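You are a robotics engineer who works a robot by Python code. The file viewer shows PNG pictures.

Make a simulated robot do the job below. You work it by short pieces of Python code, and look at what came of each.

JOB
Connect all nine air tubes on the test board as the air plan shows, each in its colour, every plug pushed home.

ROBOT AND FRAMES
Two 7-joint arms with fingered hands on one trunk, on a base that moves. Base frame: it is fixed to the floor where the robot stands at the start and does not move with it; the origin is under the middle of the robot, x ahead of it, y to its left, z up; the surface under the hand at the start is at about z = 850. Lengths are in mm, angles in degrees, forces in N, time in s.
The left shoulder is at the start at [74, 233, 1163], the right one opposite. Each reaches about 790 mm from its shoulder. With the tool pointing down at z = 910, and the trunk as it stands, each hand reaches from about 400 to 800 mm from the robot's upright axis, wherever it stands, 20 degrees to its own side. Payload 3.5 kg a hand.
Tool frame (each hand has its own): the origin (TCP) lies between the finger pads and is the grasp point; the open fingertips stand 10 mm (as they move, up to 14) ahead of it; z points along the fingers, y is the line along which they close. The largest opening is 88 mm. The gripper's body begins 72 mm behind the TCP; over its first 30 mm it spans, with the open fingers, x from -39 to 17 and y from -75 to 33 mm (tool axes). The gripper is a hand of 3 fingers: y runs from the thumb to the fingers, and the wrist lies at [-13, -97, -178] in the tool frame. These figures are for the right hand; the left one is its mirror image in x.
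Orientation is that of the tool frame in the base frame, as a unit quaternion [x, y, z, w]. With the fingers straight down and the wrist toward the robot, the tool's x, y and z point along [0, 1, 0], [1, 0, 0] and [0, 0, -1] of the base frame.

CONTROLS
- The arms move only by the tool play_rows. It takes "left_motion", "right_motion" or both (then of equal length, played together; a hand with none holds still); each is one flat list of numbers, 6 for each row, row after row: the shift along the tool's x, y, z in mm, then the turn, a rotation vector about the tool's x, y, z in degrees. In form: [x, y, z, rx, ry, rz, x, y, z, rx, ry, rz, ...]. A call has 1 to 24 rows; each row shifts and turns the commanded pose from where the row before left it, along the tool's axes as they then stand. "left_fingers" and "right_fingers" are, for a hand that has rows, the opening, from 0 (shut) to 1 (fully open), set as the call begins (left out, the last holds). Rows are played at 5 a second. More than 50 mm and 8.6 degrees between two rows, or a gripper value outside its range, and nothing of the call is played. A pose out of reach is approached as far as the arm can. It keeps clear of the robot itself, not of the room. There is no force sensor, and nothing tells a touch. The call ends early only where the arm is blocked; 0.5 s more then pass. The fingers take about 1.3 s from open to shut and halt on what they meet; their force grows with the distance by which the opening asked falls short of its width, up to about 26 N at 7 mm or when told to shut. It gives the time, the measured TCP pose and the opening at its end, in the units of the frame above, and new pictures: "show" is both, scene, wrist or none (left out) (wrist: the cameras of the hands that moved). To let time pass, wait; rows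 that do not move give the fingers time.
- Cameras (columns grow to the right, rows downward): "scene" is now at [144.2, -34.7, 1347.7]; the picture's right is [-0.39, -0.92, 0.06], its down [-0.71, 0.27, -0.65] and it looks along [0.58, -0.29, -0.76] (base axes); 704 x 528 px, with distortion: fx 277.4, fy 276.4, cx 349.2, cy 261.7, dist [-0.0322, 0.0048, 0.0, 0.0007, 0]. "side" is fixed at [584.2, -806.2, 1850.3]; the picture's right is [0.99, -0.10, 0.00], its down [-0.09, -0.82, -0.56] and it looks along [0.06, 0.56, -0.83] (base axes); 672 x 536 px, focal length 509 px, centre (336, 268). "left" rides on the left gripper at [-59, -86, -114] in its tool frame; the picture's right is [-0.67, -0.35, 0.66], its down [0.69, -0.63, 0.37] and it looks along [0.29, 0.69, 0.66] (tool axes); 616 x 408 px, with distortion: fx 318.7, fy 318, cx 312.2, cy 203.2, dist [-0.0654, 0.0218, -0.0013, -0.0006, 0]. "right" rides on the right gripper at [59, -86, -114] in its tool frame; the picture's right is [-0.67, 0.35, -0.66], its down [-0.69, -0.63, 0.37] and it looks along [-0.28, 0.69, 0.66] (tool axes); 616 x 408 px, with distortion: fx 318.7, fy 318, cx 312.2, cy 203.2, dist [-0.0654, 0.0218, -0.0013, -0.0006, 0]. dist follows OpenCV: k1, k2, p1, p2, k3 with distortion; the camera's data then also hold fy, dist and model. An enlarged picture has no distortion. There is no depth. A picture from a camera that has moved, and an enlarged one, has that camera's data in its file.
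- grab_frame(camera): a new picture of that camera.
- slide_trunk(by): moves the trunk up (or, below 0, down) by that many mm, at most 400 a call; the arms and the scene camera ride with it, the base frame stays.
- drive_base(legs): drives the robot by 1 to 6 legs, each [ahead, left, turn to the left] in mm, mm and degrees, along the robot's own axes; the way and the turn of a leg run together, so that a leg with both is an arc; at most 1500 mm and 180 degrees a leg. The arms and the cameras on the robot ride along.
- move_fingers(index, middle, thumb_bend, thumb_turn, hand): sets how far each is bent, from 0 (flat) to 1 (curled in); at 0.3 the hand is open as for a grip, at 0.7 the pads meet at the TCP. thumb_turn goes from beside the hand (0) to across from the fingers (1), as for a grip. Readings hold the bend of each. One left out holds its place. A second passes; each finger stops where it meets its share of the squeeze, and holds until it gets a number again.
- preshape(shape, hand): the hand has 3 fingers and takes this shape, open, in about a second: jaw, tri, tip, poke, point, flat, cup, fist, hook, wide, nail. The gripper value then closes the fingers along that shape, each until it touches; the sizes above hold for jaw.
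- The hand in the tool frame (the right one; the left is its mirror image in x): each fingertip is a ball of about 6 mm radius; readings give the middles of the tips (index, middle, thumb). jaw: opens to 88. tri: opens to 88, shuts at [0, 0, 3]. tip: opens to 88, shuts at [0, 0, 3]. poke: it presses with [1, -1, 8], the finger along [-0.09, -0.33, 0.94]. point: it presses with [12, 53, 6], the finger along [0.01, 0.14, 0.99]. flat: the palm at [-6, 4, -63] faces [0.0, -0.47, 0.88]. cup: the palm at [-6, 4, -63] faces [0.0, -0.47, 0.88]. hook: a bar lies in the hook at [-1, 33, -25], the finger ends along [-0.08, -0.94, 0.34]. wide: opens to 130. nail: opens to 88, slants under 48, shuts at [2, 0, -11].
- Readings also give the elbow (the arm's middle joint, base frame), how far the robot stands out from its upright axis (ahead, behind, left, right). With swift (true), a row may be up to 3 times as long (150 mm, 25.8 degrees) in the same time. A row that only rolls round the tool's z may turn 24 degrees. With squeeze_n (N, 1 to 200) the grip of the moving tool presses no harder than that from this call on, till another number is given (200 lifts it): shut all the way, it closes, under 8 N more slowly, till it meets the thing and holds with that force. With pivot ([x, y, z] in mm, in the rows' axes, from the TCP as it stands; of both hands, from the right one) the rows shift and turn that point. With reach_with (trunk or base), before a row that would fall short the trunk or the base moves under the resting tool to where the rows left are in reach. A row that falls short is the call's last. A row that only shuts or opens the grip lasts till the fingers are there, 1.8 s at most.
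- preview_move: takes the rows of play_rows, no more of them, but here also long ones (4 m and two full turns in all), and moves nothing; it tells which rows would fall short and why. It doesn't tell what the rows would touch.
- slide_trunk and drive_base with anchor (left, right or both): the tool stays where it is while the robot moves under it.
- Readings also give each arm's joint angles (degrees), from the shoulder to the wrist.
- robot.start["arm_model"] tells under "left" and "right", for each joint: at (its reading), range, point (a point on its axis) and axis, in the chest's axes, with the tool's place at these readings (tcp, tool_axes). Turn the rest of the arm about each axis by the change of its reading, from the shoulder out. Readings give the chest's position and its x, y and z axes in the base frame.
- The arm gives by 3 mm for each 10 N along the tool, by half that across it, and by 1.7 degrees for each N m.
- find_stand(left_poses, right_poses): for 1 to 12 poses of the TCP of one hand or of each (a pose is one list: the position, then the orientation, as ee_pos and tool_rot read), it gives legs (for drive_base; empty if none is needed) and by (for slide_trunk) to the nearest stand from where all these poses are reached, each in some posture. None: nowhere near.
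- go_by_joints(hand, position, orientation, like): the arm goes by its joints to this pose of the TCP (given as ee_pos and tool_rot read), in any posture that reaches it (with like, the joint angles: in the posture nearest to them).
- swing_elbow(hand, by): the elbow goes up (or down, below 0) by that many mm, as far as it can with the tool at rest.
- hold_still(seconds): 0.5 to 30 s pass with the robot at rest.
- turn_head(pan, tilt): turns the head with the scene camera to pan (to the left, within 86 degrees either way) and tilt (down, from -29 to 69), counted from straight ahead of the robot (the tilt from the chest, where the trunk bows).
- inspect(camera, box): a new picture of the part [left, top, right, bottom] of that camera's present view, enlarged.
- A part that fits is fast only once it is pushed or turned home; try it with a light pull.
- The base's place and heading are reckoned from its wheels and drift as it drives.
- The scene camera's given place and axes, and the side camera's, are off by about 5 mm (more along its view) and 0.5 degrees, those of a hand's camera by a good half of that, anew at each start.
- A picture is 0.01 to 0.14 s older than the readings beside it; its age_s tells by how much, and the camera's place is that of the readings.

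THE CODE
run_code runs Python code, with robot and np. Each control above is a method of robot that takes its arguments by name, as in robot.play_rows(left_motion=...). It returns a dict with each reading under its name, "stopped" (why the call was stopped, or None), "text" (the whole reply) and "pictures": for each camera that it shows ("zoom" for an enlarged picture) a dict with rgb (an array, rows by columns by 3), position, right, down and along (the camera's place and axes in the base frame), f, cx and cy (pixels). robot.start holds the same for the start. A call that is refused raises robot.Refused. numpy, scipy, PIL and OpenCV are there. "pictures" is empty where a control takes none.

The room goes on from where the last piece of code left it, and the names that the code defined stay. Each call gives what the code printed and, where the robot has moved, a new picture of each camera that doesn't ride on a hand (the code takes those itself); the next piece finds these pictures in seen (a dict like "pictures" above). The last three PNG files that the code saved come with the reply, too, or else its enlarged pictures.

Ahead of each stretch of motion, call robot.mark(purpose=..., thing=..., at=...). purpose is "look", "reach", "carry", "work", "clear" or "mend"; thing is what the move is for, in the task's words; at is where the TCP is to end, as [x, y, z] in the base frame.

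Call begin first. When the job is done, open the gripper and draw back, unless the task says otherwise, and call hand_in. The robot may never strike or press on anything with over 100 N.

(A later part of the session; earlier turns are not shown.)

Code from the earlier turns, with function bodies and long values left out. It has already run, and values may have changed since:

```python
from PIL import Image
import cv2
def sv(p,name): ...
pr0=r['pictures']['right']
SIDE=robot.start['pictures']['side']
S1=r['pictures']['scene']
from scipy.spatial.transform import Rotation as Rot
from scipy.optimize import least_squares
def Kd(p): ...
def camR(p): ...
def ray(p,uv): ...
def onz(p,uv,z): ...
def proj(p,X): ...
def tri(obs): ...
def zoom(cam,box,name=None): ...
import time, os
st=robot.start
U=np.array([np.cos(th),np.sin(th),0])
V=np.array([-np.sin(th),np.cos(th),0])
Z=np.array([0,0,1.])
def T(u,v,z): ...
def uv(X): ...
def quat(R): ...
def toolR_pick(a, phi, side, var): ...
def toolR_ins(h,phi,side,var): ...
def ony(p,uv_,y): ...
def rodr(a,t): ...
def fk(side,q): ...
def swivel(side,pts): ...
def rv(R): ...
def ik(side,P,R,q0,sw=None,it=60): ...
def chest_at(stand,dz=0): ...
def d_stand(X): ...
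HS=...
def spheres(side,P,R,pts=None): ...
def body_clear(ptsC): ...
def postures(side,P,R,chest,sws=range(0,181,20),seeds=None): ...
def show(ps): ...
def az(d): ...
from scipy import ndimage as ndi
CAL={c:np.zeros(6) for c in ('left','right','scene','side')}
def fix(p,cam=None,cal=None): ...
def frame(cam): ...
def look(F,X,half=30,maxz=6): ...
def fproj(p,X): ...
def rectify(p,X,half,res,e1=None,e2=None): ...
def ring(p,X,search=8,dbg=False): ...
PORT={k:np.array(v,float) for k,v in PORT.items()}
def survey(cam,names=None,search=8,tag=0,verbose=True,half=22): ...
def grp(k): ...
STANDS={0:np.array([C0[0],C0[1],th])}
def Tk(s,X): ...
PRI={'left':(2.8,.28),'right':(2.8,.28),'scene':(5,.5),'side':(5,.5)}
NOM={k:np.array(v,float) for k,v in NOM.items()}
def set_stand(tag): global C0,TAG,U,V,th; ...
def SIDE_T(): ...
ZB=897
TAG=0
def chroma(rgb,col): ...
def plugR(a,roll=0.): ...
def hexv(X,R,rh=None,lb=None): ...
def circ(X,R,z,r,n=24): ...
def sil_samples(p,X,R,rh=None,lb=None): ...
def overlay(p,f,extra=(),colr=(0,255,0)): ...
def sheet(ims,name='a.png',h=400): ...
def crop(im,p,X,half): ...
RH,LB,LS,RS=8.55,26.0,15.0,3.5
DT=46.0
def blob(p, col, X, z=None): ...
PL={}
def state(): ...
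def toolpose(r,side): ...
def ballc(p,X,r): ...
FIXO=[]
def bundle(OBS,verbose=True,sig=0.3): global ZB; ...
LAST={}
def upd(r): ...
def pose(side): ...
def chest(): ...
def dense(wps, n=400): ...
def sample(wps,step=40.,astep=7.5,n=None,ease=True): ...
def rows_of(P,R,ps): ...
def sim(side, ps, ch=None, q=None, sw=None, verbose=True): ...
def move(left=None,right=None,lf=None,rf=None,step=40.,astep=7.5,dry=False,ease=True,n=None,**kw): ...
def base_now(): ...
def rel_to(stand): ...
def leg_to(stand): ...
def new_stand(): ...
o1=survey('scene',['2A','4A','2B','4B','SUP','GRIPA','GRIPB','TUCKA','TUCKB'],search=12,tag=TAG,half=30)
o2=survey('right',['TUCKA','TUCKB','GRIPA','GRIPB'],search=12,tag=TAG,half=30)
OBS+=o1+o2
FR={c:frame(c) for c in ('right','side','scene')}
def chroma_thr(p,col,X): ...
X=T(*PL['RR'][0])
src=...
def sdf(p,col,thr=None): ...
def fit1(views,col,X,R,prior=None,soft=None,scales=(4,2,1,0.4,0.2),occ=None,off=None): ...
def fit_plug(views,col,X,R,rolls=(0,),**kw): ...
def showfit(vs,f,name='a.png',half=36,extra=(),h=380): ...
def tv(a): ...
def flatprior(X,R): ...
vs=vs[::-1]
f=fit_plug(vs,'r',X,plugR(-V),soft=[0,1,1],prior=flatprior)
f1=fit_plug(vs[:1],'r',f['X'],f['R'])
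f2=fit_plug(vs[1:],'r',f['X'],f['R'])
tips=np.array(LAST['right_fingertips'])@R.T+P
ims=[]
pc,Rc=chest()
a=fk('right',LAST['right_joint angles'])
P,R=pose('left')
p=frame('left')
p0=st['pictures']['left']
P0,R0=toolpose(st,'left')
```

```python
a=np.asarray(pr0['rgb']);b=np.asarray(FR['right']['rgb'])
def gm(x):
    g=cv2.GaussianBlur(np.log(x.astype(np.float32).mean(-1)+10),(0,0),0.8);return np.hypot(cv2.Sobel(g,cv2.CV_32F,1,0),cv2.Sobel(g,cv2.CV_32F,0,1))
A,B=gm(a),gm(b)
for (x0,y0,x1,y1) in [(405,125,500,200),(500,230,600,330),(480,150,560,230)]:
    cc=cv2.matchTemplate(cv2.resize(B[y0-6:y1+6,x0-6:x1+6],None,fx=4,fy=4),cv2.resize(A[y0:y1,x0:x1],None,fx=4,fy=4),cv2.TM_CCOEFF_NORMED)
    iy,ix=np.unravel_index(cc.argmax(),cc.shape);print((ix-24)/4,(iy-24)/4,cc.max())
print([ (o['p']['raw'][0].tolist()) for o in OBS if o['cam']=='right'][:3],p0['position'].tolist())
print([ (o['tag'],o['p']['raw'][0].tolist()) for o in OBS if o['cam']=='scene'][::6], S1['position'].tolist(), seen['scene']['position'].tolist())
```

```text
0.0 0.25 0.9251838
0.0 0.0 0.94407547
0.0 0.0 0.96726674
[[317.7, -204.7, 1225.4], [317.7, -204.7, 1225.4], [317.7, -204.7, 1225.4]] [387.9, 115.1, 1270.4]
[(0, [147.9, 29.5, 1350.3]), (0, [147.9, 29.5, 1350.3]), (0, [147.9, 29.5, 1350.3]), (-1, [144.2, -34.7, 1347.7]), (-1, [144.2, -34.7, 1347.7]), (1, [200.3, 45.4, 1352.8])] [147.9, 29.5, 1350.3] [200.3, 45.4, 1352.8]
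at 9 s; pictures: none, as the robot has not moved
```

```python
src=r'''
from scipy.sparse import lil_matrix
def orth(M):
    u,s,vt=np.linalg.svd(M);return u@vt
_M=orth(np.array([[-0.6700,-0.6853,-0.2854],[0.3478,-0.6298,0.6945],[-0.6558,0.3657,0.6604]]))
_F=np.diag([-1.,1,1])
MOUNT={'right':(np.array([58.5,-85.8,-114.4]),_M),'left':(np.array([-58.5,-85.8,-114.4]),_F@_M@_F)}
REST=[0]
def fix(p,cam=None,rd=None):
    cam=cam or p['cam']; d=CAL[cam];q=dict(p)
    if 'raw' not in p:
        raw=(np.array(p['position'],float),camR(p));q['given']=raw;q['grp']=(cam,REST[0])
        if cam in MOUNT:
            P,R=toolpose(rd or LAST,cam);m,Rm=MOUNT[cam];R=orth(R+raw[1]@Rm.T)
            if np.linalg.norm(P+R@m-raw[0])>5: print('camera and reading differ',P+R@m-raw[0])
            raw=(P+R@m,R@Rm);q['tool']=(P,R)
        q['raw']=raw
    pos,R=q['raw'];q['cam']=cam
    pos=pos+R@d[:3];R=R@Rot.from_rotvec(np.radians(d[3:])).as_matrix()
    if cam=='side':
        Rw,tw=SIDE_T(); pos=Rw@pos+tw;R=Rw@R
    q['position']=pos;q['right'],q['down'],q['along']=R.T
    return q
def upd(r):
    for k,v in r.items():
        if k not in('pictures','text'): LAST[k]=v
    REST[0]+=1
    if r.get('stopped'): print('STOPPED:',r['stopped'])
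    return r
def bundle(OBS,verbose=True,sig=0.12):
    global ZB
    OB=list(OBS)+FIXO
    cams=list(CAL);tags=sorted({max(o['tag'],0) for o in OB if o['cam']!='side'}|{0})
    isf=np.array(['Xfix' in o for o in OB]);grps=sorted({o['p']['grp'] for o,f in zip(OB,isf) if not f and o['cam']!='side'});ng=len(grps);nt=len(tags)
    gi=np.array([ng if f or o['cam']=='side' else grps.index(o['p']['grp']) for o,f in zip(OB,isf)])
    x0=np.r_[np.concatenate([CAL[c] for c in cams]),ZB,np.concatenate([STANDS[t]*[1,1,500] for t in tags]),np.zeros(6*ng)]
    ci=np.array([cams.index(o['cam']) for o in OB]);Q=np.array([o['Xfix'] if 'Xfix' in o else NOM[o['name']] for o in OB])
    sg=np.array([o.get('sig',sig) for o in OB])[:,None]
    ti=np.array([tags.index(0 if o['cam']=='side' else max(o['tag'],0)) for o in OB])
    pos=np.array([o['p']['raw'][0] for o in OB]);Rr=np.array([o['p']['raw'][1] for o in OB]);m=np.array([(o['px']-[o['p']['cx'],o['p']['cy']])/o['p']['f'] for o in OB])
    gs=np.array([np.repeat((1.0,.1) if g[0]=='scene' else (NOISE,.08),3) for g in grps]);pri=np.concatenate([np.repeat(PRI[c],3) for c in cams])
    def res(x,raw=False):
        cal=x[:24].reshape(4,6);S=(x[25:25+3*nt].reshape(-1,3)/[1,1,500])[ti];N=np.vstack([x[25+3*nt:].reshape(-1,6),np.zeros(6)]);D=cal[ci]+N[gi]
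        X=np.c_[S[:,0]+np.cos(S[:,2])*Q[:,0]-np.sin(S[:,2])*Q[:,1],S[:,1]+np.sin(S[:,2])*Q[:,0]+np.cos(S[:,2])*Q[:,1],Q[:,2]+x[24]]
        X[isf]=Q[isf]
        Xc=np.einsum('ni,nij->nj',X-pos,Rr)-D[:,:3]
        Xc=np.einsum('ni,nij->nj',Xc,Rot.from_rotvec(np.radians(D[:,3:])).as_matrix())
        e=Xc[:,:2]-m*Xc[:,2:]
        if raw: return e
        return np.r_[(e/sg).ravel(),x[:24]/pri,(N[:-1]/gs).ravel()]
    s=least_squares(res,x0,loss='soft_l1',f_scale=2,max_nfev=30);x=s.x
    for i,c in enumerate(cams): CAL[c]=x[6*i:6*i+6]
    ZB=x[24]
    for k in NOM: PORT[k]=NOM[k]+[0,0,ZB]
    for i,t in enumerate(tags): STANDS[t]=x[25+3*i:28+3*i]/[1,1,500]
    set_stand(TAG);NUI.update(dict(zip(grps,x[25+3*nt:].reshape(-1,6))))
    e=res(x,True);sd=np.sqrt(np.diag(np.linalg.pinv(s.jac.T@s.jac)))
    if verbose:
        for i,c in enumerate(cams):
            k=(ci==i)&~isf;print(c,CAL[c],'sd',sd[6*i:6*i+6],'rms %.2f max %.2f n %d'%(np.sqrt((e[k]**2).mean()),np.abs(e[k]).max(),k.sum()))
        print('ZB %.2f +- %.2f'%(ZB,sd[24]),'stand',STANDS[TAG][:2],np.degrees(STANDS[TAG][2]),'tips rms %.2f'%np.sqrt((e[isf]**2).mean()))
    return e
NUI={};NOISE=0.6
'''
exec(src);open('lib_ba.py','a').write(src)
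for o in OBS+FIXO:
    p=o['p'];p['grp']=(o['cam'],-10+o['tag'])
    if o['cam'] in MOUNT:
        P,R=toolpose(st,o['cam']);m,Rm=MOUNT[o['cam']];R=orth(R+p['raw'][1]@Rm.T);p['raw']=(P+R@m,R@Rm)
        if 'Xfix' in o:
            P_,R_=toolpose(st,o['cam']);o['Xfix']=P+R@(R_.T@(o['Xfix']-P_));o['sig']=0.4
    elif 'Xfix' in o: o['sig']=0.9
e=bundle(OBS);print(NUI)
FR={c:frame(c) for c in ('right','side','scene')}
P,R=FR['right']['tool'];tips=np.array(LAST['right_fingertips'])@R.T+P
pz=look(FR['right'],tips[0],15);im=overlay(pz,None,[ballc(pz,t,6) for t in tips]);Image.fromarray(im).save('a.png');print(fproj(pz,tips))
```

```text
left [ 1.29 -1.9  -0.57  0.02 -0.17  0.21] sd [0.53 0.46 0.81 0.11 0.13 0.1 ] rms 0.03 max 0.06 n 7
right [-0.41  0.95  2.47  0.09 -0.14  0.1 ] sd [0.43 0.44 0.81 0.11 0.1  0.1 ] rms 0.03 max 0.09 n 10
scene [ 1.45 -2.43 -0.57 -0.08  0.79  0.32] sd [0.97 0.85 0.83 0.06 0.09 0.09] rms 0.05 max 0.11 n 35
side [-3.65  0.47 -0.4  -0.18  0.17  0.02] sd [1.32 0.75 0.79 0.03 0.06 0.07] rms 0.02 max 0.07 n 18
ZB 896.54 +- 0.55 stand [622.36  -0.86] -10.183945544752637 tips rms 0.22
{('left', -10): array([-0.44,  0.52, -0.05, -0.03, -0.04,  0.01]), ('right', -10): array([ 0.24,  0.4 ,  0.08, -0.01,  0.  ,  0.01]), ('scene', -11): array([-0.22, -0.13, -0.21,  0.  ,  0.01, -0.01]), ('scene', -10): array([0.28, 0.01, 0.17, 0.  , 0.04, 0.  ]), ('scene', -9): array([-0.  ,  0.03,  0.03, -0.  , -0.02,  0.02])}
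[[307.62 204.86]
 [414.73 305.8 ]
 [152.91 675.1 ]]
at 9 s; pictures: a.png
```

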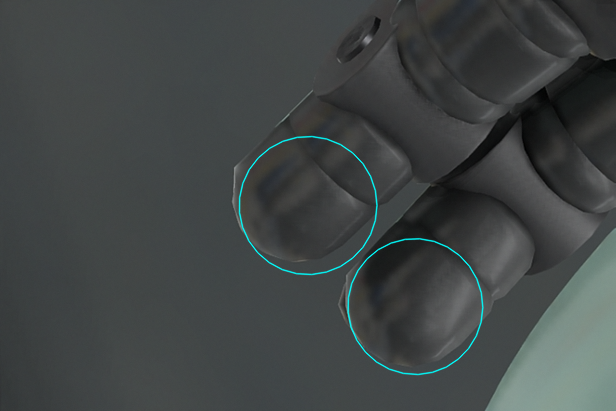

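```python
c=FR['right']['position'];Rc_=camR(FR['right'])
def boxl(c,R,lo,hi):
    E=[]
    for i in range(3):
        for a in (0,1):
            for b in (0,1):
                p=np.zeros((2,3));j,k=(i+1)%3,(i+2)%3;p[:,j]=(lo,hi)[a][j];p[:,k]=(lo,hi)[b][k];p[:,i]=[lo[i],hi[i]];E.append(p@R.T+c)
    return E
ims=[]
p=look(FR['scene'],c,70);ims.append(crop(overlay(p,None,boxl(c,Rc_,(-16,-16,-24),(16,16,0))),p,c,70))
FL=frame('left');c2=FL['position'];p=look(FR['side'],c2,70)
if p is not None: ims.append(crop(overlay(p,None,boxl(c2,camR(FL),(-16,-16,-24),(16,16,0))),p,c2,70))
p0=fix(st['pictures']['left'],'left',st);set_stand(0);p=fix(SIDE,'side');im=overlay(p,None,boxl(p0['position'],camR(p0),(-16,-16,-24),(16,16,0)));ims.append(crop(im,p,p0['position'],70));set_stand(1)
sheet(ims,'a.png',450)
```

```text
at 9 s; pictures: a.png
```

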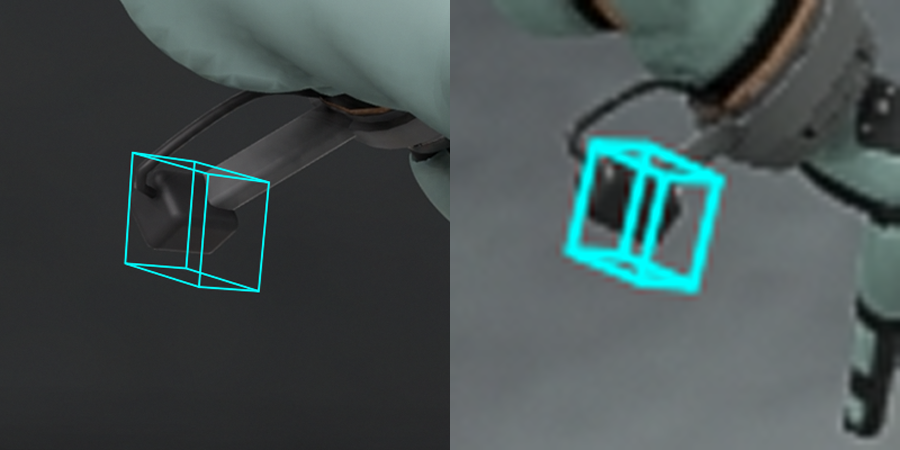

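```python
HS[0]=[63,-97,-125,20]
def grasp_pose(f,side,var,phi,roll=0,back=2.5,clear=0.8,flat=True):
    a=f['a'].copy()
    if flat: a[2]=0;a/=np.linalg.norm(a)
    R=toolR_pick(a,phi,side,var)
    if roll:
        Rr=rodr(a,np.radians(roll))
        if (Rr@R[:,1])[2]*roll<0: Rr=Rr.T      # roll>0: thumb side down
        R=Rr@R
    m=np.array([1 if side=='right' else -1,1,1])
    tips=np.array([[4.9,14,3.3],[-8.8,14,3.0],[-0.9,-14,2.0]])*m;M=np.array([-1.4,0,2.6])*m
    P=f['X']-a*back-R@M
    low=(tips@R.T)[:,2].min();P[2]=(f['X'][2]-7.5)+6+clear-low if flat else P[2]
    return P,R
f=fit_plug([fix(v) for v in vs],'r',f['X'],f['R'],soft=[0,1,1],prior=flatprior);print(uv(f['X']),tv(f['a']))
Pg,Rg=grasp_pose(f,'right',2,53);print(uv(Pg))
PS=move(right=[(Pg+Z*80-U*10,Rg),(Pg+Z*22,Rg)],dry=True)
print(robot.preview_move(right_motion=rows_of(*pose('right'),[(Pg,Rg)]))['text'])
sim('right',PS['right']+[(Pg,Rg)])
```

```text
[278.17 -48.61 857.57] [ 0. -1.  0.]
[278.16 -43.43 862.45]
sim right rows 6 stand 120 table 44 lim 35 body 282 err 0.0 q [ 64.  58. -53.  44.  59. -97.  71.] sw 81
every row is in reach
right fingertips at the last pose, as now bent (base frame): [[911.0, -96.0, 880.0], [909.0, -107.0, 888.0], [866.0, -92.0, 884.0]]
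every row is in reach
right fingertips at the last pose, as now bent (base frame): [[911.0, -96.0, 858.0], [909.0, -107.0, 866.0], [866.0, -92.0, 862.0]]
sim right rows 7 stand 114 table 22 lim 35 body 278 err 0.0 q [ 63.  56. -54.  40.  57. -93.  71.] sw 82
at 9 s; pictures: scene, side
```

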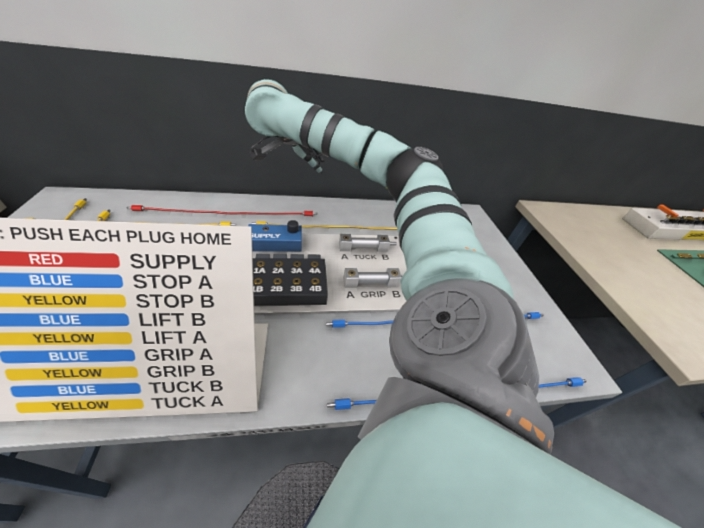

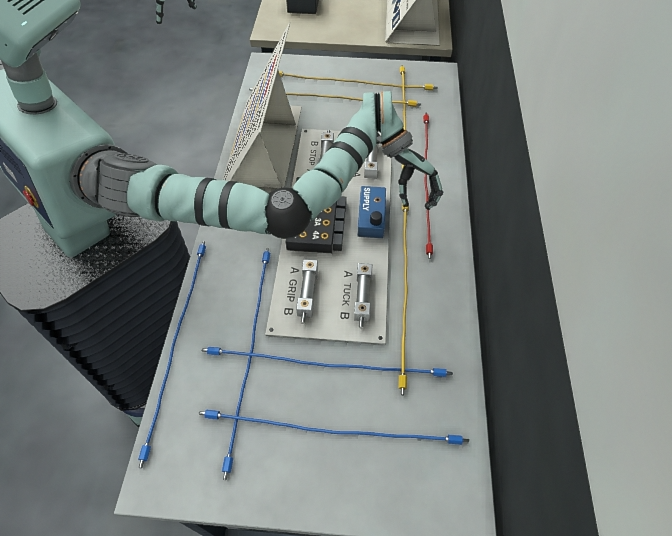

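```python
LOG=[]
r=move(right=[(Pg+Z*80-U*10,Rg),(Pg+Z*22,Rg)])
def views(cams,X,half=35):
    global FR
    FR={c:frame(c) for c in cams};vs=[look(FR[c],X,half) for c in cams];return [p for p in vs if p is not None]
vs=views(('right','scene','side'),f['X'])
f2=fit_plug(vs,'r',f['X'],f['R'],soft=[0,1,1],prior=flatprior);print(uv(f2['X']),tv(f2['a']),f2['inl'],f2['off'])
P,R=FR['right']['tool'];tips=np.array(LAST['right_fingertips'])@R.T+P;print((FR['right']['given'][0]-P)@R)
ims=[crop(overlay(p,f2,[ballc(p,t,6) for t in tips]),p,f2['X']+Z*8,42) for p in vs];sheet(ims,'a.png',420)
```

```text
right at [279.54 -44.62 884.6 ] miss [ 1.14 -1.41  0.15] 0.22 deg grip 33.8 q [ 62  59 -51  46  58 -98  72] elbow [ -33. -137. 1079.]
[279.14 -49.34 856.51] [ 0.01 -1.    0.01] 0.6179245283018868 [[ 0.    0.  ]
 [ 0.58 -0.41]
 [-0.91 -0.55]]
[  57.45  -85.58 -115.3 ]
at 11 s; pictures: scene, side, a.png
```

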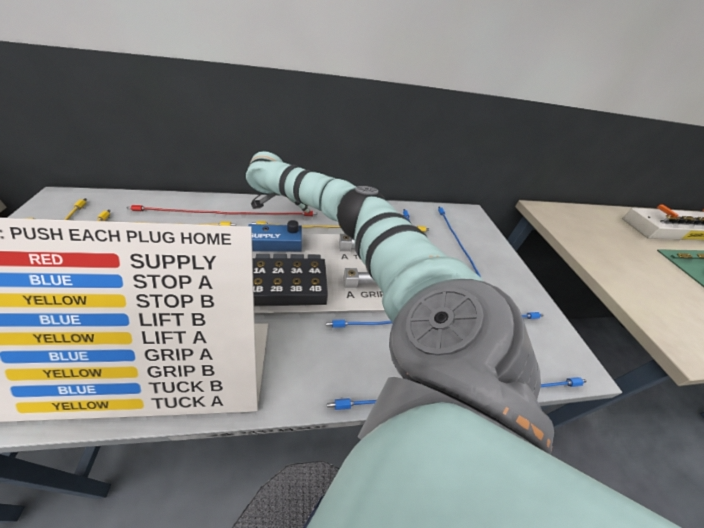

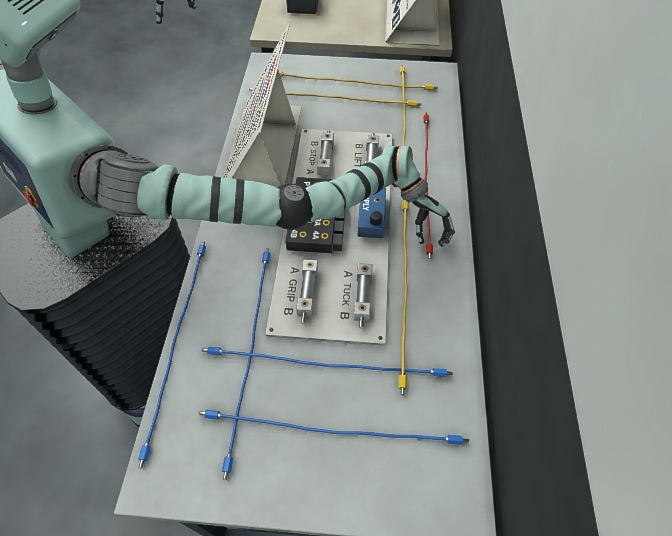

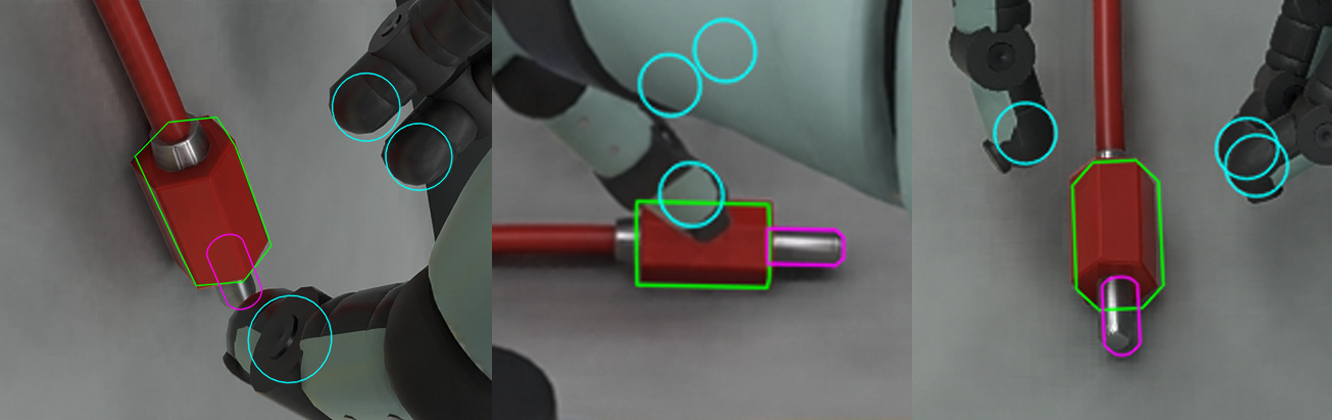

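```python
f1=fit_plug(vs[:1],'r',f2['X'],f2['R'],rolls=(0,10,-10));print('wrist only',uv(f1['X']),tv(f1['a']),f1['R'][2],f1['inl'])
f3=fit_plug(vs[1:],'r',f2['X'],f2['R'],prior=flatprior);print('far only',uv(f3['X']),tv(f3['a']),f3['inl'])
p=vs[0];m=(sdf(p,'r')<0).astype(np.uint8)*255
sheet([crop(overlay(p,f1),p,f1['X'],28),crop(np.dstack([m]*3),p,f1['X'],28)],'a.png',450)
```

```text
wrist only [281.06 -52.67 854.82] [ 0.03 -1.   -0.04] [ 0.19  0.98 -0.04] 0.7671232876712328
far only [277.91 -49.96 858.24] [ 0.01 -1.    0.02] 0.6642335766423357
at 11 s; pictures: a.png
```

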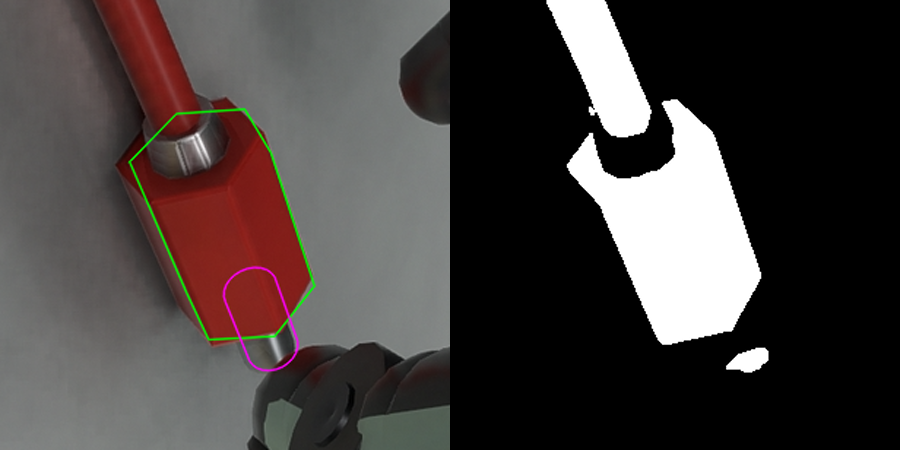

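```python
src=r'''
RH=8.6
def model_edges(p,X,R):
    # list of (A,B,kind,inward) in plug coordinates; kind 0 outline, 1 crease, 2 spigot, 3 outline of a grazing face
    c=R.T@(p['position']-X);Vv=hexv(np.zeros(3),np.eye(3));an=np.radians(np.arange(6)*60+30)
    N=np.vstack([np.c_[np.cos(an),np.sin(an),np.zeros(6)],[[0,0,1],[0,0,-1]]]);Fc=np.vstack([N[:6]*7.5,N[6:]*LB/2])
    d=c-Fc;cs=(d*N).sum(1)/np.linalg.norm(d,axis=1);E=[]
    def add(A,B,f,g,ns):
        a,b=cs[f],cs[g]
        if a<0.03 and b<0.03:return
        if min(a,b)<0.03: kind=0 if max(a,b)>0.3 else 3
        else: kind=1
        for i in range(ns): E.append((A+(B-A)*(0.08+0.84*i/ns),A+(B-A)*(0.08+0.84*(i+1)/ns),kind,Fc[f if a>b else g]))
    for i in range(6):
        add(Vv[i],Vv[i+6],(i-1)%6,i,5);add(Vv[i],Vv[(i+1)%6],i,6,2);add(Vv[i+6],Vv[(i+1)%6+6],i,7,2)
    e=np.cross(c,[0,0,1.]);e/=np.linalg.norm(e)
    for s in (1,-1):
        for z0 in (1,4,7,10): E.append((e*s*RS+[0,0,LB/2+z0],e*s*RS+[0,0,LB/2+z0+3],2,np.array([0,0,LB/2+z0+1.5])))
    return E,c
def hidden(Q,c,kind):
    # points hidden by the plug's own spigot, collar, tube or body
    t=np.linspace(0.6,45,60)[None,:,None];d=c-Q;d/=np.linalg.norm(d,axis=1)[:,None];S=Q[:,None]+d[:,None]*t;r=np.hypot(S[...,0],S[...,1]);z=S[...,2]
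    h=((z<-LB/2)&(z>-LB/2-6)&(r<5.8))|((z<-LB/2)&(r<3.8))
    if kind==2: h|=(np.abs(z)<LB/2+0.3)&(r<8.9)
    else: h|=(z>LB/2)&(z<LB/2+LS+.5)&(r<RS+0.6)
    return h.any()
def refine(views,col,f,prior=None,soft=None,ranges=(1.6,1.0,0.6,0.45),zmax=None):
    X,R=f['X'].copy(),f['R'].copy();nv=len(views);soft=soft or [0]*nv;si=[i for i in range(nv) if soft[i]>0]
    off=f['off'].copy() if len(f.get('off',[]))==nv else np.zeros((nv,2));off[[i for i in range(nv) if i not in si]]=0
    for p in views:
        if 'lg' not in p: p['lg']=np.log(cv2.GaussianBlur(np.asarray(p['rgb']).astype(np.float32),(0,0),0.7)+18)
        if ('ch',col) not in p: p[('ch',col)]=chroma(p['rgb'],col)
    CR=[camR(p) for p in views]
    def pj(vi,L,X,R,of):
        p=views[vi];Xc=(L@R.T+X-p['position'])@CR[vi];return np.stack([p['f']*(Xc[...,0]+of[vi][0])/Xc[...,2]+p['cx'],p['f']*(Xc[...,1]+of[vi][1])/Xc[...,2]+p['cy']],-1)
    for rg in ranges:
        M=[]
        for vi,p in enumerate(views):
            k=((X-p['position'])@p['along'])/p['f'];E,c=model_edges(p,X,R);H,W=p['rgb'].shape[:2];rr=max(rg,2.0*k)
            for A,B,kind,inw in E:
                L=A+(B-A)*np.linspace(0,1,7)[:,None]
                if zmax is not None and L[:,2].max()>zmax: continue
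                if hidden(L[::3].copy(),c,kind): continue
                q=pj(vi,L,X,R,off);d=q[-1]-q[0]
                if np.linalg.norm(d)*k<0.8 or q.min()<8 or q[:,0].max()>W-8 or q[:,1].max()>H-8: continue
                n=np.array([-d[1],d[0]])/np.linalg.norm(d)
                if (pj(vi,inw,X,R,off)-q[3])@n>0:n=-n
                s=np.arange(-rr/k-2,rr/k+2.01,0.5);G=(q[:,None]+n*s[None,:,None]).astype(np.float32)
                if kind!=2:
                    qi=(q-n*(rg*0.6+0.7)/k).astype(np.float32)[:,None];ci=cv2.remap(p[('ch',col)],qi[...,0],qi[...,1],cv2.INTER_LINEAR)
                    if np.percentile(ci,20)<(0.2 if kind==3 else 0.45): continue
                pr=cv2.remap(p['lg'],G[...,0],G[...,1],cv2.INTER_LINEAR).mean(0);g=np.linalg.norm(pr[4:]-pr[:-4],axis=1);s2=s[2:-2]
                gw=g*np.exp(-0.5*(s2*k/rr)**2*(3 if kind==2 else 1));i=gw.argmax()
                if i in(0,len(g)-1) or g[i]<0.035: continue
                lo,hi=max(0,i-4),min(len(g),i+5);w=np.clip(g[lo:hi]-0.6*g[i],0,None);so=(w*s2[lo:hi]).sum()/w.sum()
                wt=min(1,g[i]/0.15)*(1,0.7,0.6,0.5)[kind]*min(1,0.12/k)
                M.append((vi,L[3],q[3]+n*so,n,k,wt,kind))
        if len(M)<8: return dict(f,bad=True,inl=0)
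        vi_=np.array([m[0] for m in M]);L_=np.array([m[1] for m in M]);q_=np.array([m[2] for m in M]);n_=np.array([m[3] for m in M]);k_=np.array([m[4] for m in M]);w_=np.array([m[5] for m in M]);sc=max(0.1,rg/5)
        def res(x,raw=False):
            Xn=X+x[:3];Rn=R@Rot.from_rotvec(x[3:6]/20).as_matrix();of=off.copy();of[si]+=x[6:].reshape(-1,2);o=np.zeros(len(M))
            for vi in range(nv):
                m=vi_==vi;o[m]=((pj(vi,L_[m],Xn,Rn,of)-q_[m])*n_[m]).sum(1)*k_[m]
            if raw:return o
            o=o*w_;o=np.sign(o)*sc*np.sqrt(np.log1p((o/sc)**2))
            return np.r_[o/0.12,x*0.1,(of[si]/np.array(soft)[si][:,None]).ravel(),(prior(Xn,Rn) if prior else [])]
        s=least_squares(res,np.zeros(6+2*len(si)),max_nfev=30,x_scale=1.);x=s.x;o=res(x,True)
        X=X+x[:3];R=R@Rot.from_rotvec(x[3:6]/20).as_matrix();off[si]+=x[6:].reshape(-1,2)
    C=np.linalg.pinv(s.jac.T@s.jac)[:6,:6];Jt=np.c_[np.eye(3),R@np.array([[0,1,0],[-1,0,0],[0,0,0]])*(LB/2+LS)/20]
    return dict(X=X,R=R,a=R[:,2],tip=X+R[:,2]*(LB/2+LS),off=off,inl=float((np.abs(o)<0.2).mean()),score=float((w_*np.exp(-(o/0.15)**2)).sum()),n=len(M),med=float(np.median(np.abs(o))),M=M,res=o,sdtip=np.sqrt(np.diag(Jt@C@Jt.T)),sda=np.degrees(np.sqrt(np.diag(C)[3:])/20))
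def measure(views,col,X,R,rolls=(0,),prior=None,soft=None,coarse=True,**kw):
    out=[]
    for r in rolls:
        R0=R@rodr(Z,np.radians(r));g=fit1(views,col,X,R0,prior=prior,soft=soft,scales=(4,2,1)) if coarse else dict(X=X,R=R0)
        out.append(refine(views,col,g,prior,soft,**kw))
    return max(out,key=lambda g:g.get('score',0))
def showfit(vs,f,name='a.png',half=36,extra=(),h=380,at=None):
    ims=[]
    for i,p in enumerate(vs):
        q=dict(p);of=f['off'][i] if i<len(f['off']) else (0,0);q['position']=p['position']-of[0]*p['right']-of[1]*p['down'];im=overlay(q,f,extra)
        for m,o in zip(f.get('M',[]),f.get('res',[])):
            if m[0]==i: cv2.circle(im,tuple(int(round(x)) for x in m[2]),2 if m[4]<0.2 else 1,(255,255,255) if abs(o)<0.2 else (0,0,0),-1)
        ims.append(crop(im,p,f['X'] if at is None else at,half))
    sheet(ims,name,h)
def rep(f,n=''): print(n,uv(f['X']),'a',tv(f['a']).round(3).tolist(),'tip',uv(f['tip']),'inl %.2f n %d sc %.1f'%(f['inl'],f['n'],f.get('score',0)),'sd',f.get('sdtip'),f.get('sda'),'off',f['off'].round(1).tolist())
'''
exec(src);open('lib_vis.py','a').write(src)
t0=time.time()
f1=measure(vs[:1],'r',f2['X'],f2['R'],prior=lambda X,R:flatprior(X,R)*[0.3,1,1]);rep(f1,'wrist');print(f1['R'][2])
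f3=measure(vs[1:],'r',f2['X'],f2['R'],prior=flatprior);rep(f3,'far')
f4=measure(vs,'r',f2['X'],f2['R'],soft=[0,1,1],prior=flatprior);rep(f4,'all');print(time.time()-t0)
showfit(vs,f4,half=28,h=450)
```

```text
wrist [278.03 -47.89 856.72] a [0.002, -1.0, 0.007] tip [278.08 -75.89 856.91] inl 0.83 n 36 sc 13.7 sd [0.33 0.86 0.43] [0.47 0.49 0.92] off [[0.0, 0.0]]
[-0.    1.    0.01]
far [278.17 -50.01 858.05] a [-0.006, -1.0, 0.006] tip [278.01 -78.   858.22] inl 0.61 n 75 sc 7.2 sd [0.29 0.15 0.43] [0.86 0.62 1.34] off [[0.0, 0.0], [0.0, 0.0]]
all [278.37 -48.44 856.4 ] a [-0.004, -1.0, 0.009] tip [278.26 -76.44 856.67] inl 0.69 n 111 sc 19.6 sd [0.25 0.49 0.3 ] [0.39 0.38 0.8 ] off [[0.0, 0.0], [1.6, -1.1], [0.1, 0.2]]
1.9100284576416016
at 11 s; pictures: a.png
```

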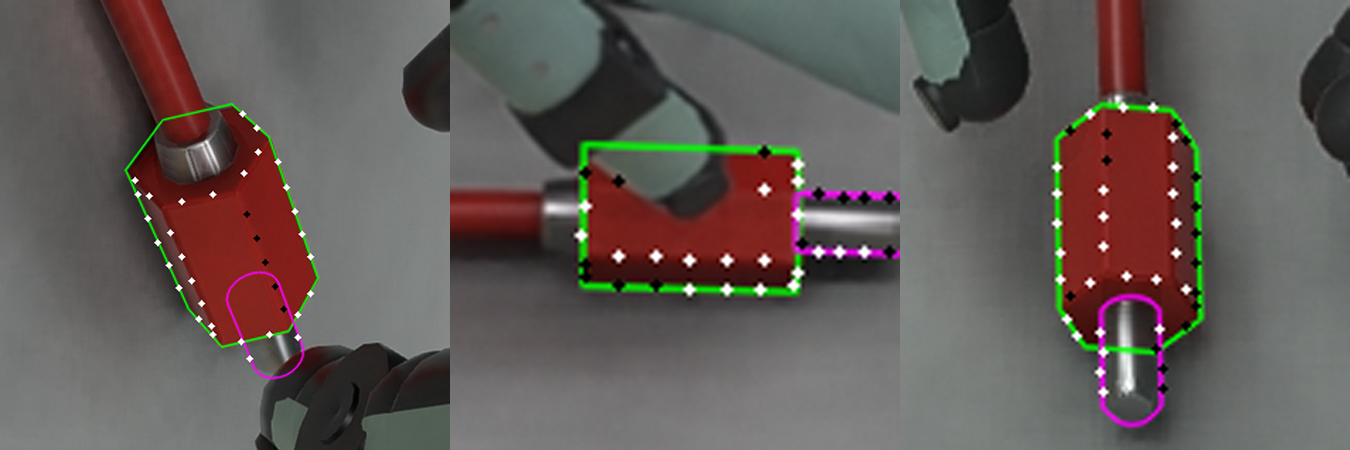

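```python
f=f4;Pg,Rg=grasp_pose(f,'right',2,53,clear=1.2);print(uv(Pg))
r=move(right=[(Pg,Rg)],step=12)
vs=views(('right','side'),f['X'])
g=measure(vs,'r',f['X'],f['R'],soft=[0,1],prior=lambda X,R:flatprior(X,R)*[0.3,1,1]);rep(g)
P,R=FR['right']['tool'];tips=np.array(LAST['right_fingertips'])@R.T+P;print('tips rel plug',[tv(t-g['X']) for t in tips])
showfit(vs,g,extra=[ballc(vs[0],t,6) for t in tips],h=450)
```

```text
[278.39 -43.26 861.69]
right at [277.17 -42.2  863.2 ] miss [-1.01  1.26  1.51] 0.27 deg grip 34.3 q [ 62  56 -52  42  56 -94  72] elbow [ -39. -128. 1073.]
 [277.77 -48.47 857.12] a [-0.004, -1.0, 0.002] tip [277.66 -76.47 857.17] inl 0.65 n 71 sc 13.3 sd [0.45 0.61 0.35] [0.5  0.54 0.89] off [[0.0, 0.0], [0.6, 0.6]]
tips rel plug [array([22.33,  8.3 ,  1.17]), array([21.16, -2.58,  9.15]), array([-23.3 ,   4.75,   5.36])]
at 12 s; pictures: scene, side, a.png
```

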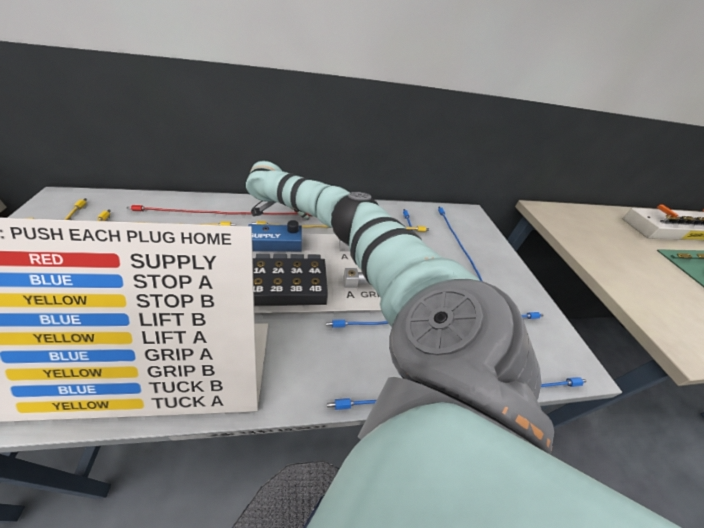

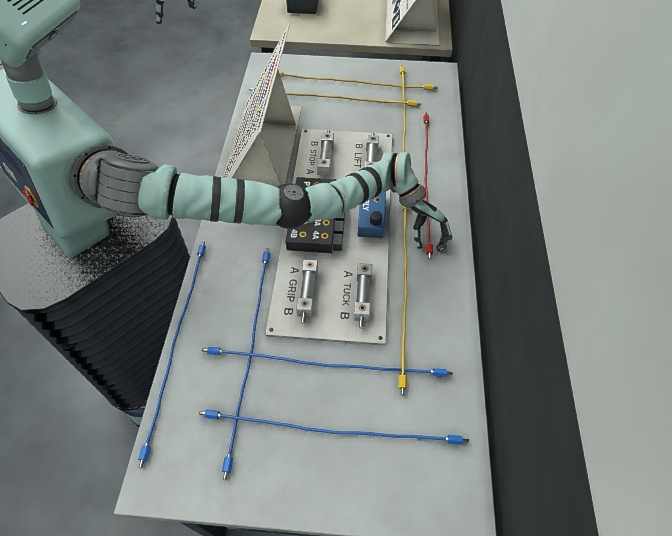

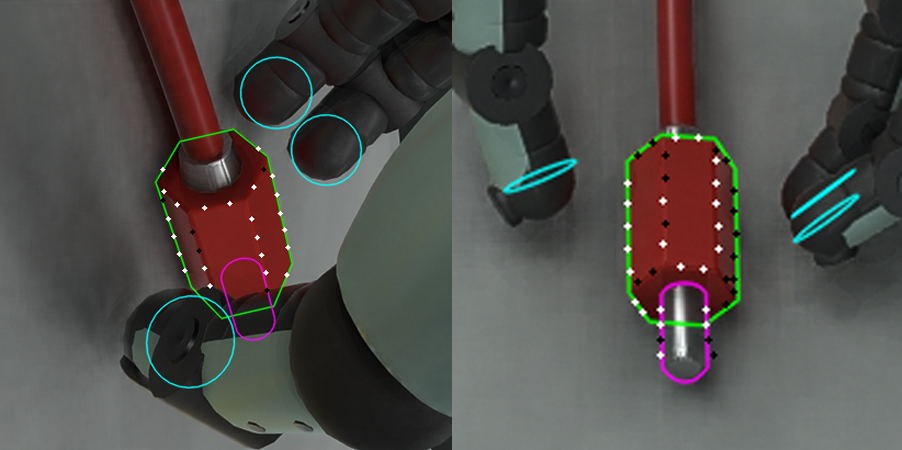

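```python
Pg,Rg=grasp_pose(g,'right',2,60,roll=7,clear=2.3,back=2.0);print(uv(Pg),uv(pose('right')[0]))
r=move(right=[(Pg,Rg)],step=12,astep=5)
r=upd(robot.play_rows(right_motion=[0]*6,right_fingers=0.0))
print({k:LAST[k] for k in ('right_ee_pos','right_grip_width','right_bend','right_fingertips')},uv(pose('right')[0]))
vs=views(('right','side'),g['X'])
g2=measure(vs,'r',g['X'],g['R'],soft=[0,1],rolls=(0,15,-15));rep(g2);print(g2['R'][2])
P,R=FR['right']['tool'];tips=np.array(LAST['right_fingertips'])@R.T+P;print('tips rel plug',[tv(t-g2['X']) for t in tips])
showfit(vs,g2,h=450)
```

```text
[277.59 -43.96 861.48] [277.17 -42.2  863.2 ]
right at [277.15 -44.34 862.7 ] miss [-0.5  -0.29  1.22] 0.22 deg grip 34.2 q [ 56  63 -52  56  56 -91  83] elbow [ -38. -171. 1081.]
{'right_ee_pos': [887.4, -94.5, 862.2], 'right_grip_width': 13.4, 'right_bend': [0.65, 0.68, 0.61, 1.0], 'right_fingertips': [[4.9, 10.7, 2.8], [-9.2, 7.6, 2.6], [-1.1, -17.8, 2.1]]} [277.42 -45.3  862.2 ]
 [278.69 -46.87 856.69] a [0.47, -0.841, -0.268] tip [291.85 -70.42 849.19] inl 0.53 n 45 sc 6.7 sd [0.71 0.87 0.5 ] [0.51 1.26 1.02] off [[0.0, 0.0], [-0.6, 0.2]]
[-0.43  0.86 -0.27]
tips rel plug [array([9.94, 4.39, 1.95]), array([ 5.97, -7.73,  8.72]), array([-18.8 ,  -0.38,   2.14])]
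at 15 s; pictures: scene, side, a.png
```

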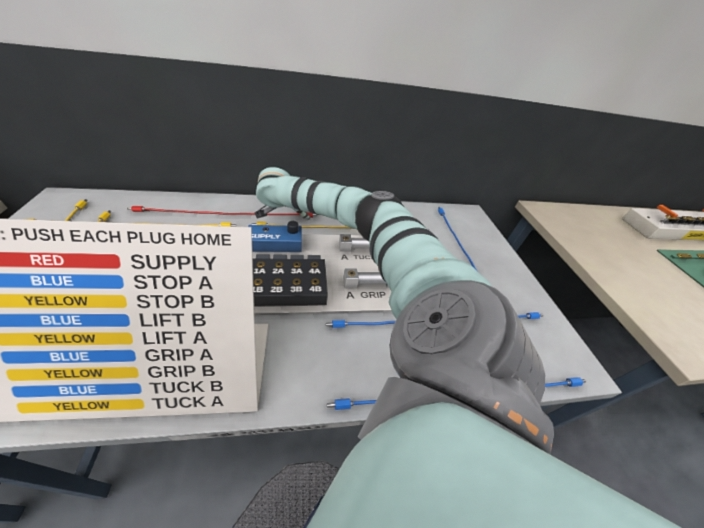

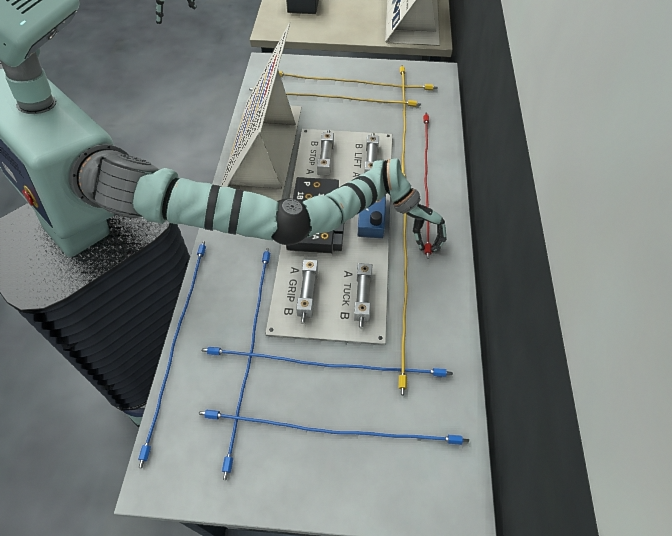

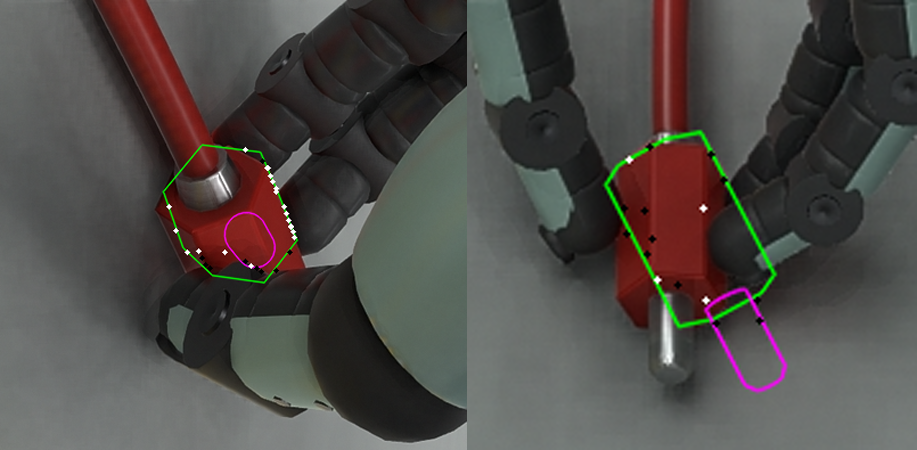

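```python
src=r'''
def occ_img(p,Q,col):
    if 'occm' not in p:
        f=cv2.GaussianBlur(np.asarray(p['rgb']).astype(np.float32),(0,0),1.2);L=f.mean(-1)
        teal=(f[...,1]-f[...,0]>0.12*L)&(f[...,1]>f[...,2]-4)
        p['occm']=((L<70)|teal)&(sdf(p,col)>1.5)
    q=np.round(fproj(p,Q)).astype(int);H,W=p['occm'].shape
    return p['occm'][np.clip(q[:,1],0,H-1),np.clip(q[:,0],0,W-1)]
def mkprior(X0,a0,sp=2.,sa=6.,R0=None,sr=None):
    def pr(X,R):
        o=np.r_[(X-X0)/sp,np.degrees(np.cross(a0,R[:,2]))/sa]
        return o
    return pr
def measure(views,col,X,R,rolls=(0,),prior=None,soft=None,coarse=True,occ=False,**kw):
    out=[]
    for r in rolls:
        R0=R@rodr(Z,np.radians(r));g=dict(X=X,R=R0)
        if coarse: g=fit1(views,col,X,R0,prior=(lambda X,R:prior(X,R)*1.5) if prior else None,soft=soft,scales=(2,2,1,0.5) if occ else (4,2,1),occ=(lambda p,Q:occ_img(p,Q,col)) if occ else None)
        out.append(refine(views,col,g,prior,soft,**kw))
    b=max(out,key=lambda g:g.get('score',0))
    if 'score' in b:
        c=refine(views,col,b,prior,soft,ranges=(1.0,0.6,0.45),**kw)
        if c.get('score',0)>b['score']: b=c
    return b
'''
exec(src);open('lib_vis.py','a').write(src)
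X0=g['X']-U*3.5
g2=measure(vs,'r',X0,g['R'],soft=[0,1],rolls=(0,15,-15),prior=mkprior(X0,g['a']),occ=True);rep(g2);print(g2['R'][2])
print('tips rel plug',[tv(t-g2['X']) for t in tips]);print('in hand',(g2['X']-P)@R,g2['a']@R)
showfit(vs,g2,h=450)
```

```text
[274.98 -49.27 857.66] a [-0.02, -0.999, 0.039] tip [274.43 -77.25 858.75] inl 0.67 n 58 sc 9.1 sd [0.57 0.64 0.57] [0.79 0.65 1.18] off [[0.0, 0.0], [-0.0, 0.4]]
[0.01 1.   0.04]
tips rel plug [array([13.66,  6.79,  0.98]), array([ 9.69, -5.33,  7.75]), array([-15.08,   2.03,   1.17])]
in hand [-1.35 -2.95  5.64] [-0.89 -0.01  0.46]
at 15 s; pictures: a.png
```

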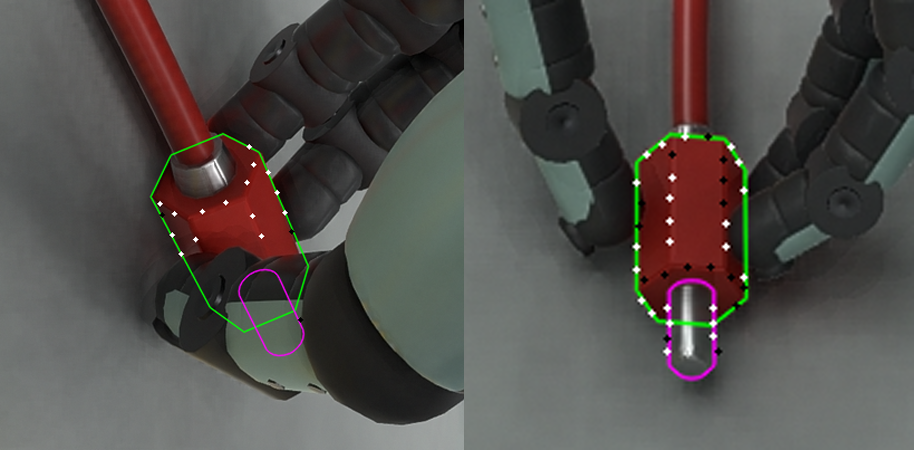

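```python
INH={}
def inhand(side,f,cam=None):
    P,R=FR[side]['tool'];INH[side]=(R.T@(f['X']-P),R.T@f['R']);print('in hand',INH[side][0],INH[side][1][:,2].round(3).tolist())
def plug_now(side):
    P,R=pose(side);return P+R@INH[side][0],R@INH[side][1]
inhand('right',g2)
P,R=pose('right')
R2=rodr(Z,np.radians(-12))@toolR_pick(-V,80,'right',2)
wp=[(P+Z*25-V*5,R),(T(277,-130,925),R),(T(262,-400,945),R2)]
PS=move(right=wp,dry=True)
robot.mark(purpose='carry',thing='red tube',at=[float(x) for x in T(146,60,918)])
r=move(right=wp,step=32)
```

```text
in hand [-1.35 -2.95  5.64] [-0.887, -0.012, 0.462]
sim right rows 11 stand 152 table 47 lim 36 body 293 err 0.3 q [ 16. 111. -57.  60. 117. -37.  40.] sw 135
every row is in reach
right fingertips at the last pose, as now bent (base frame): [[822.0, -441.0, 939.0], [814.0, -453.0, 942.0], [794.0, -436.0, 941.0]]
right at [ 264.64 -400.05  941.8 ] miss [ 2.59 -0.52 -3.2 ] 0.18 deg grip 6.5 q [ 14 111 -56  61 117 -36  40] elbow [ -95. -346. 1230.]
at 18 s; pictures: scene, side
```

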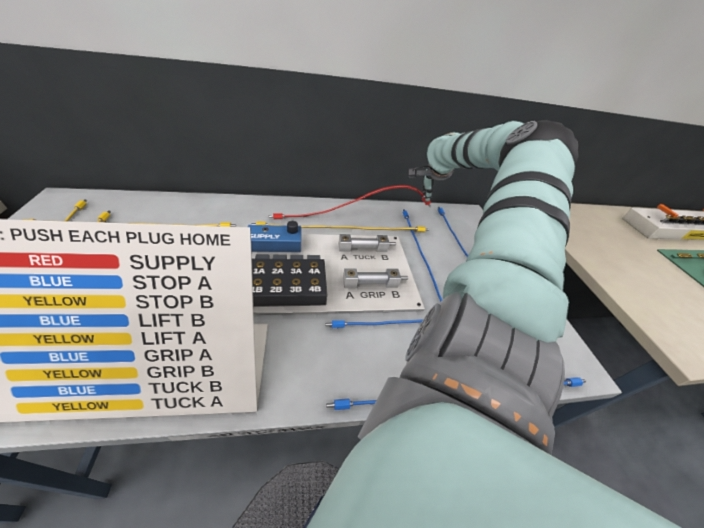

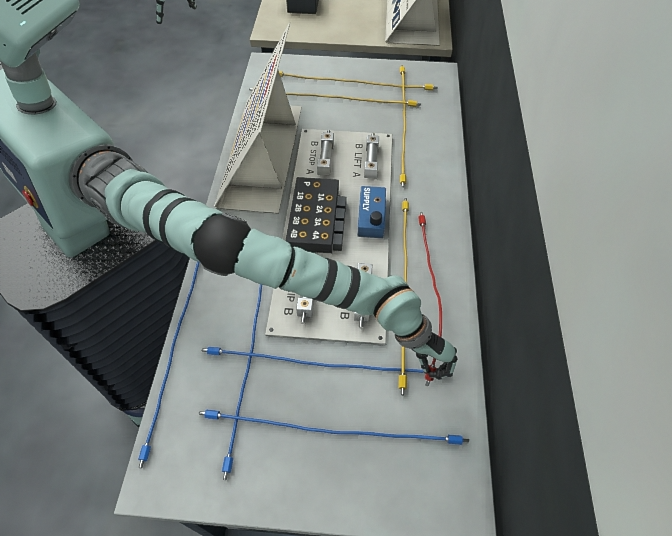

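```python
print({k:LAST[k] for k in ('right_grip_width','right_bend','right_fingertips')})
P,R=pose('right');vs=views(('right','side','scene'),P,45)
sheet([crop(np.asarray(p['rgb']),p,P,45) for p in vs],'a.png',480)
pz=zoom('scene',[255,160,455,240],'b.png')
```

```text
{'right_grip_width': 6.5, 'right_bend': [0.66, 0.73, 0.64, 1.0], 'right_fingertips': [[4.4, 10.3, 4.3], [-8.6, 0.5, -0.6], [-1.8, -9.8, 1.1]]}
at 20 s; pictures: a.png, b.png
```

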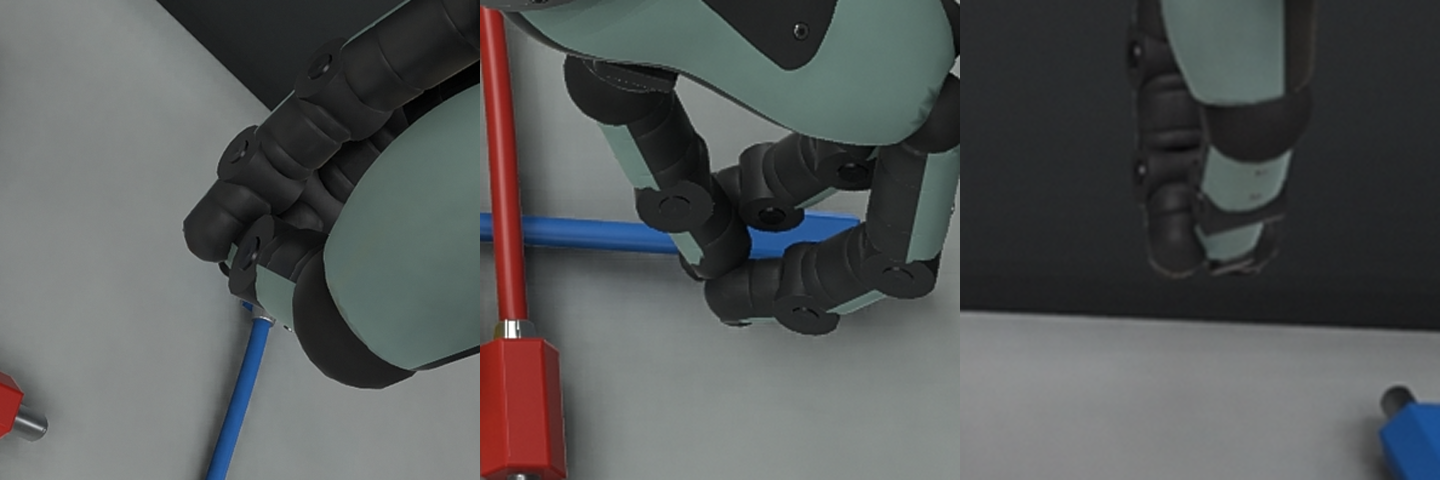

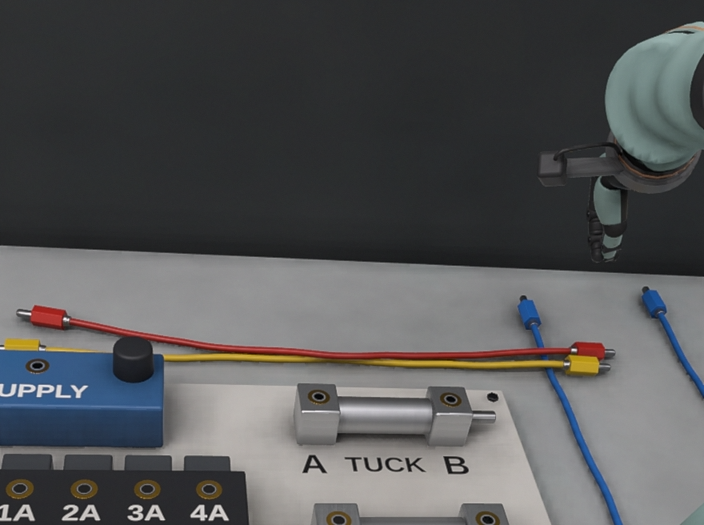

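```python
robot.mark(purpose='mend',thing='red tube plug',at=[float(x) for x in T(265,30,862)])
r=upd(robot.preshape(shape='tip',hand='right'))
print({k:LAST[k] for k in ('right_grip_width','right_bend','right_fingertips')})
P,R=pose('right');vs=views(('right','side','scene'),P,70)
sheet([crop(np.asarray(p['rgb']),p,P-R[:,2]*20,70) for p in vs],'a.png',480)
```

```text
{'right_grip_width': 79.7, 'right_bend': [0.32, 0.91, 0.33, 0.97], 'right_fingertips': [[0.8, 46.1, 2.6], [-7.0, -4.9, -36.6], [0.6, -46.6, 1.2]]}
at 23 s; pictures: scene, side, a.png
```

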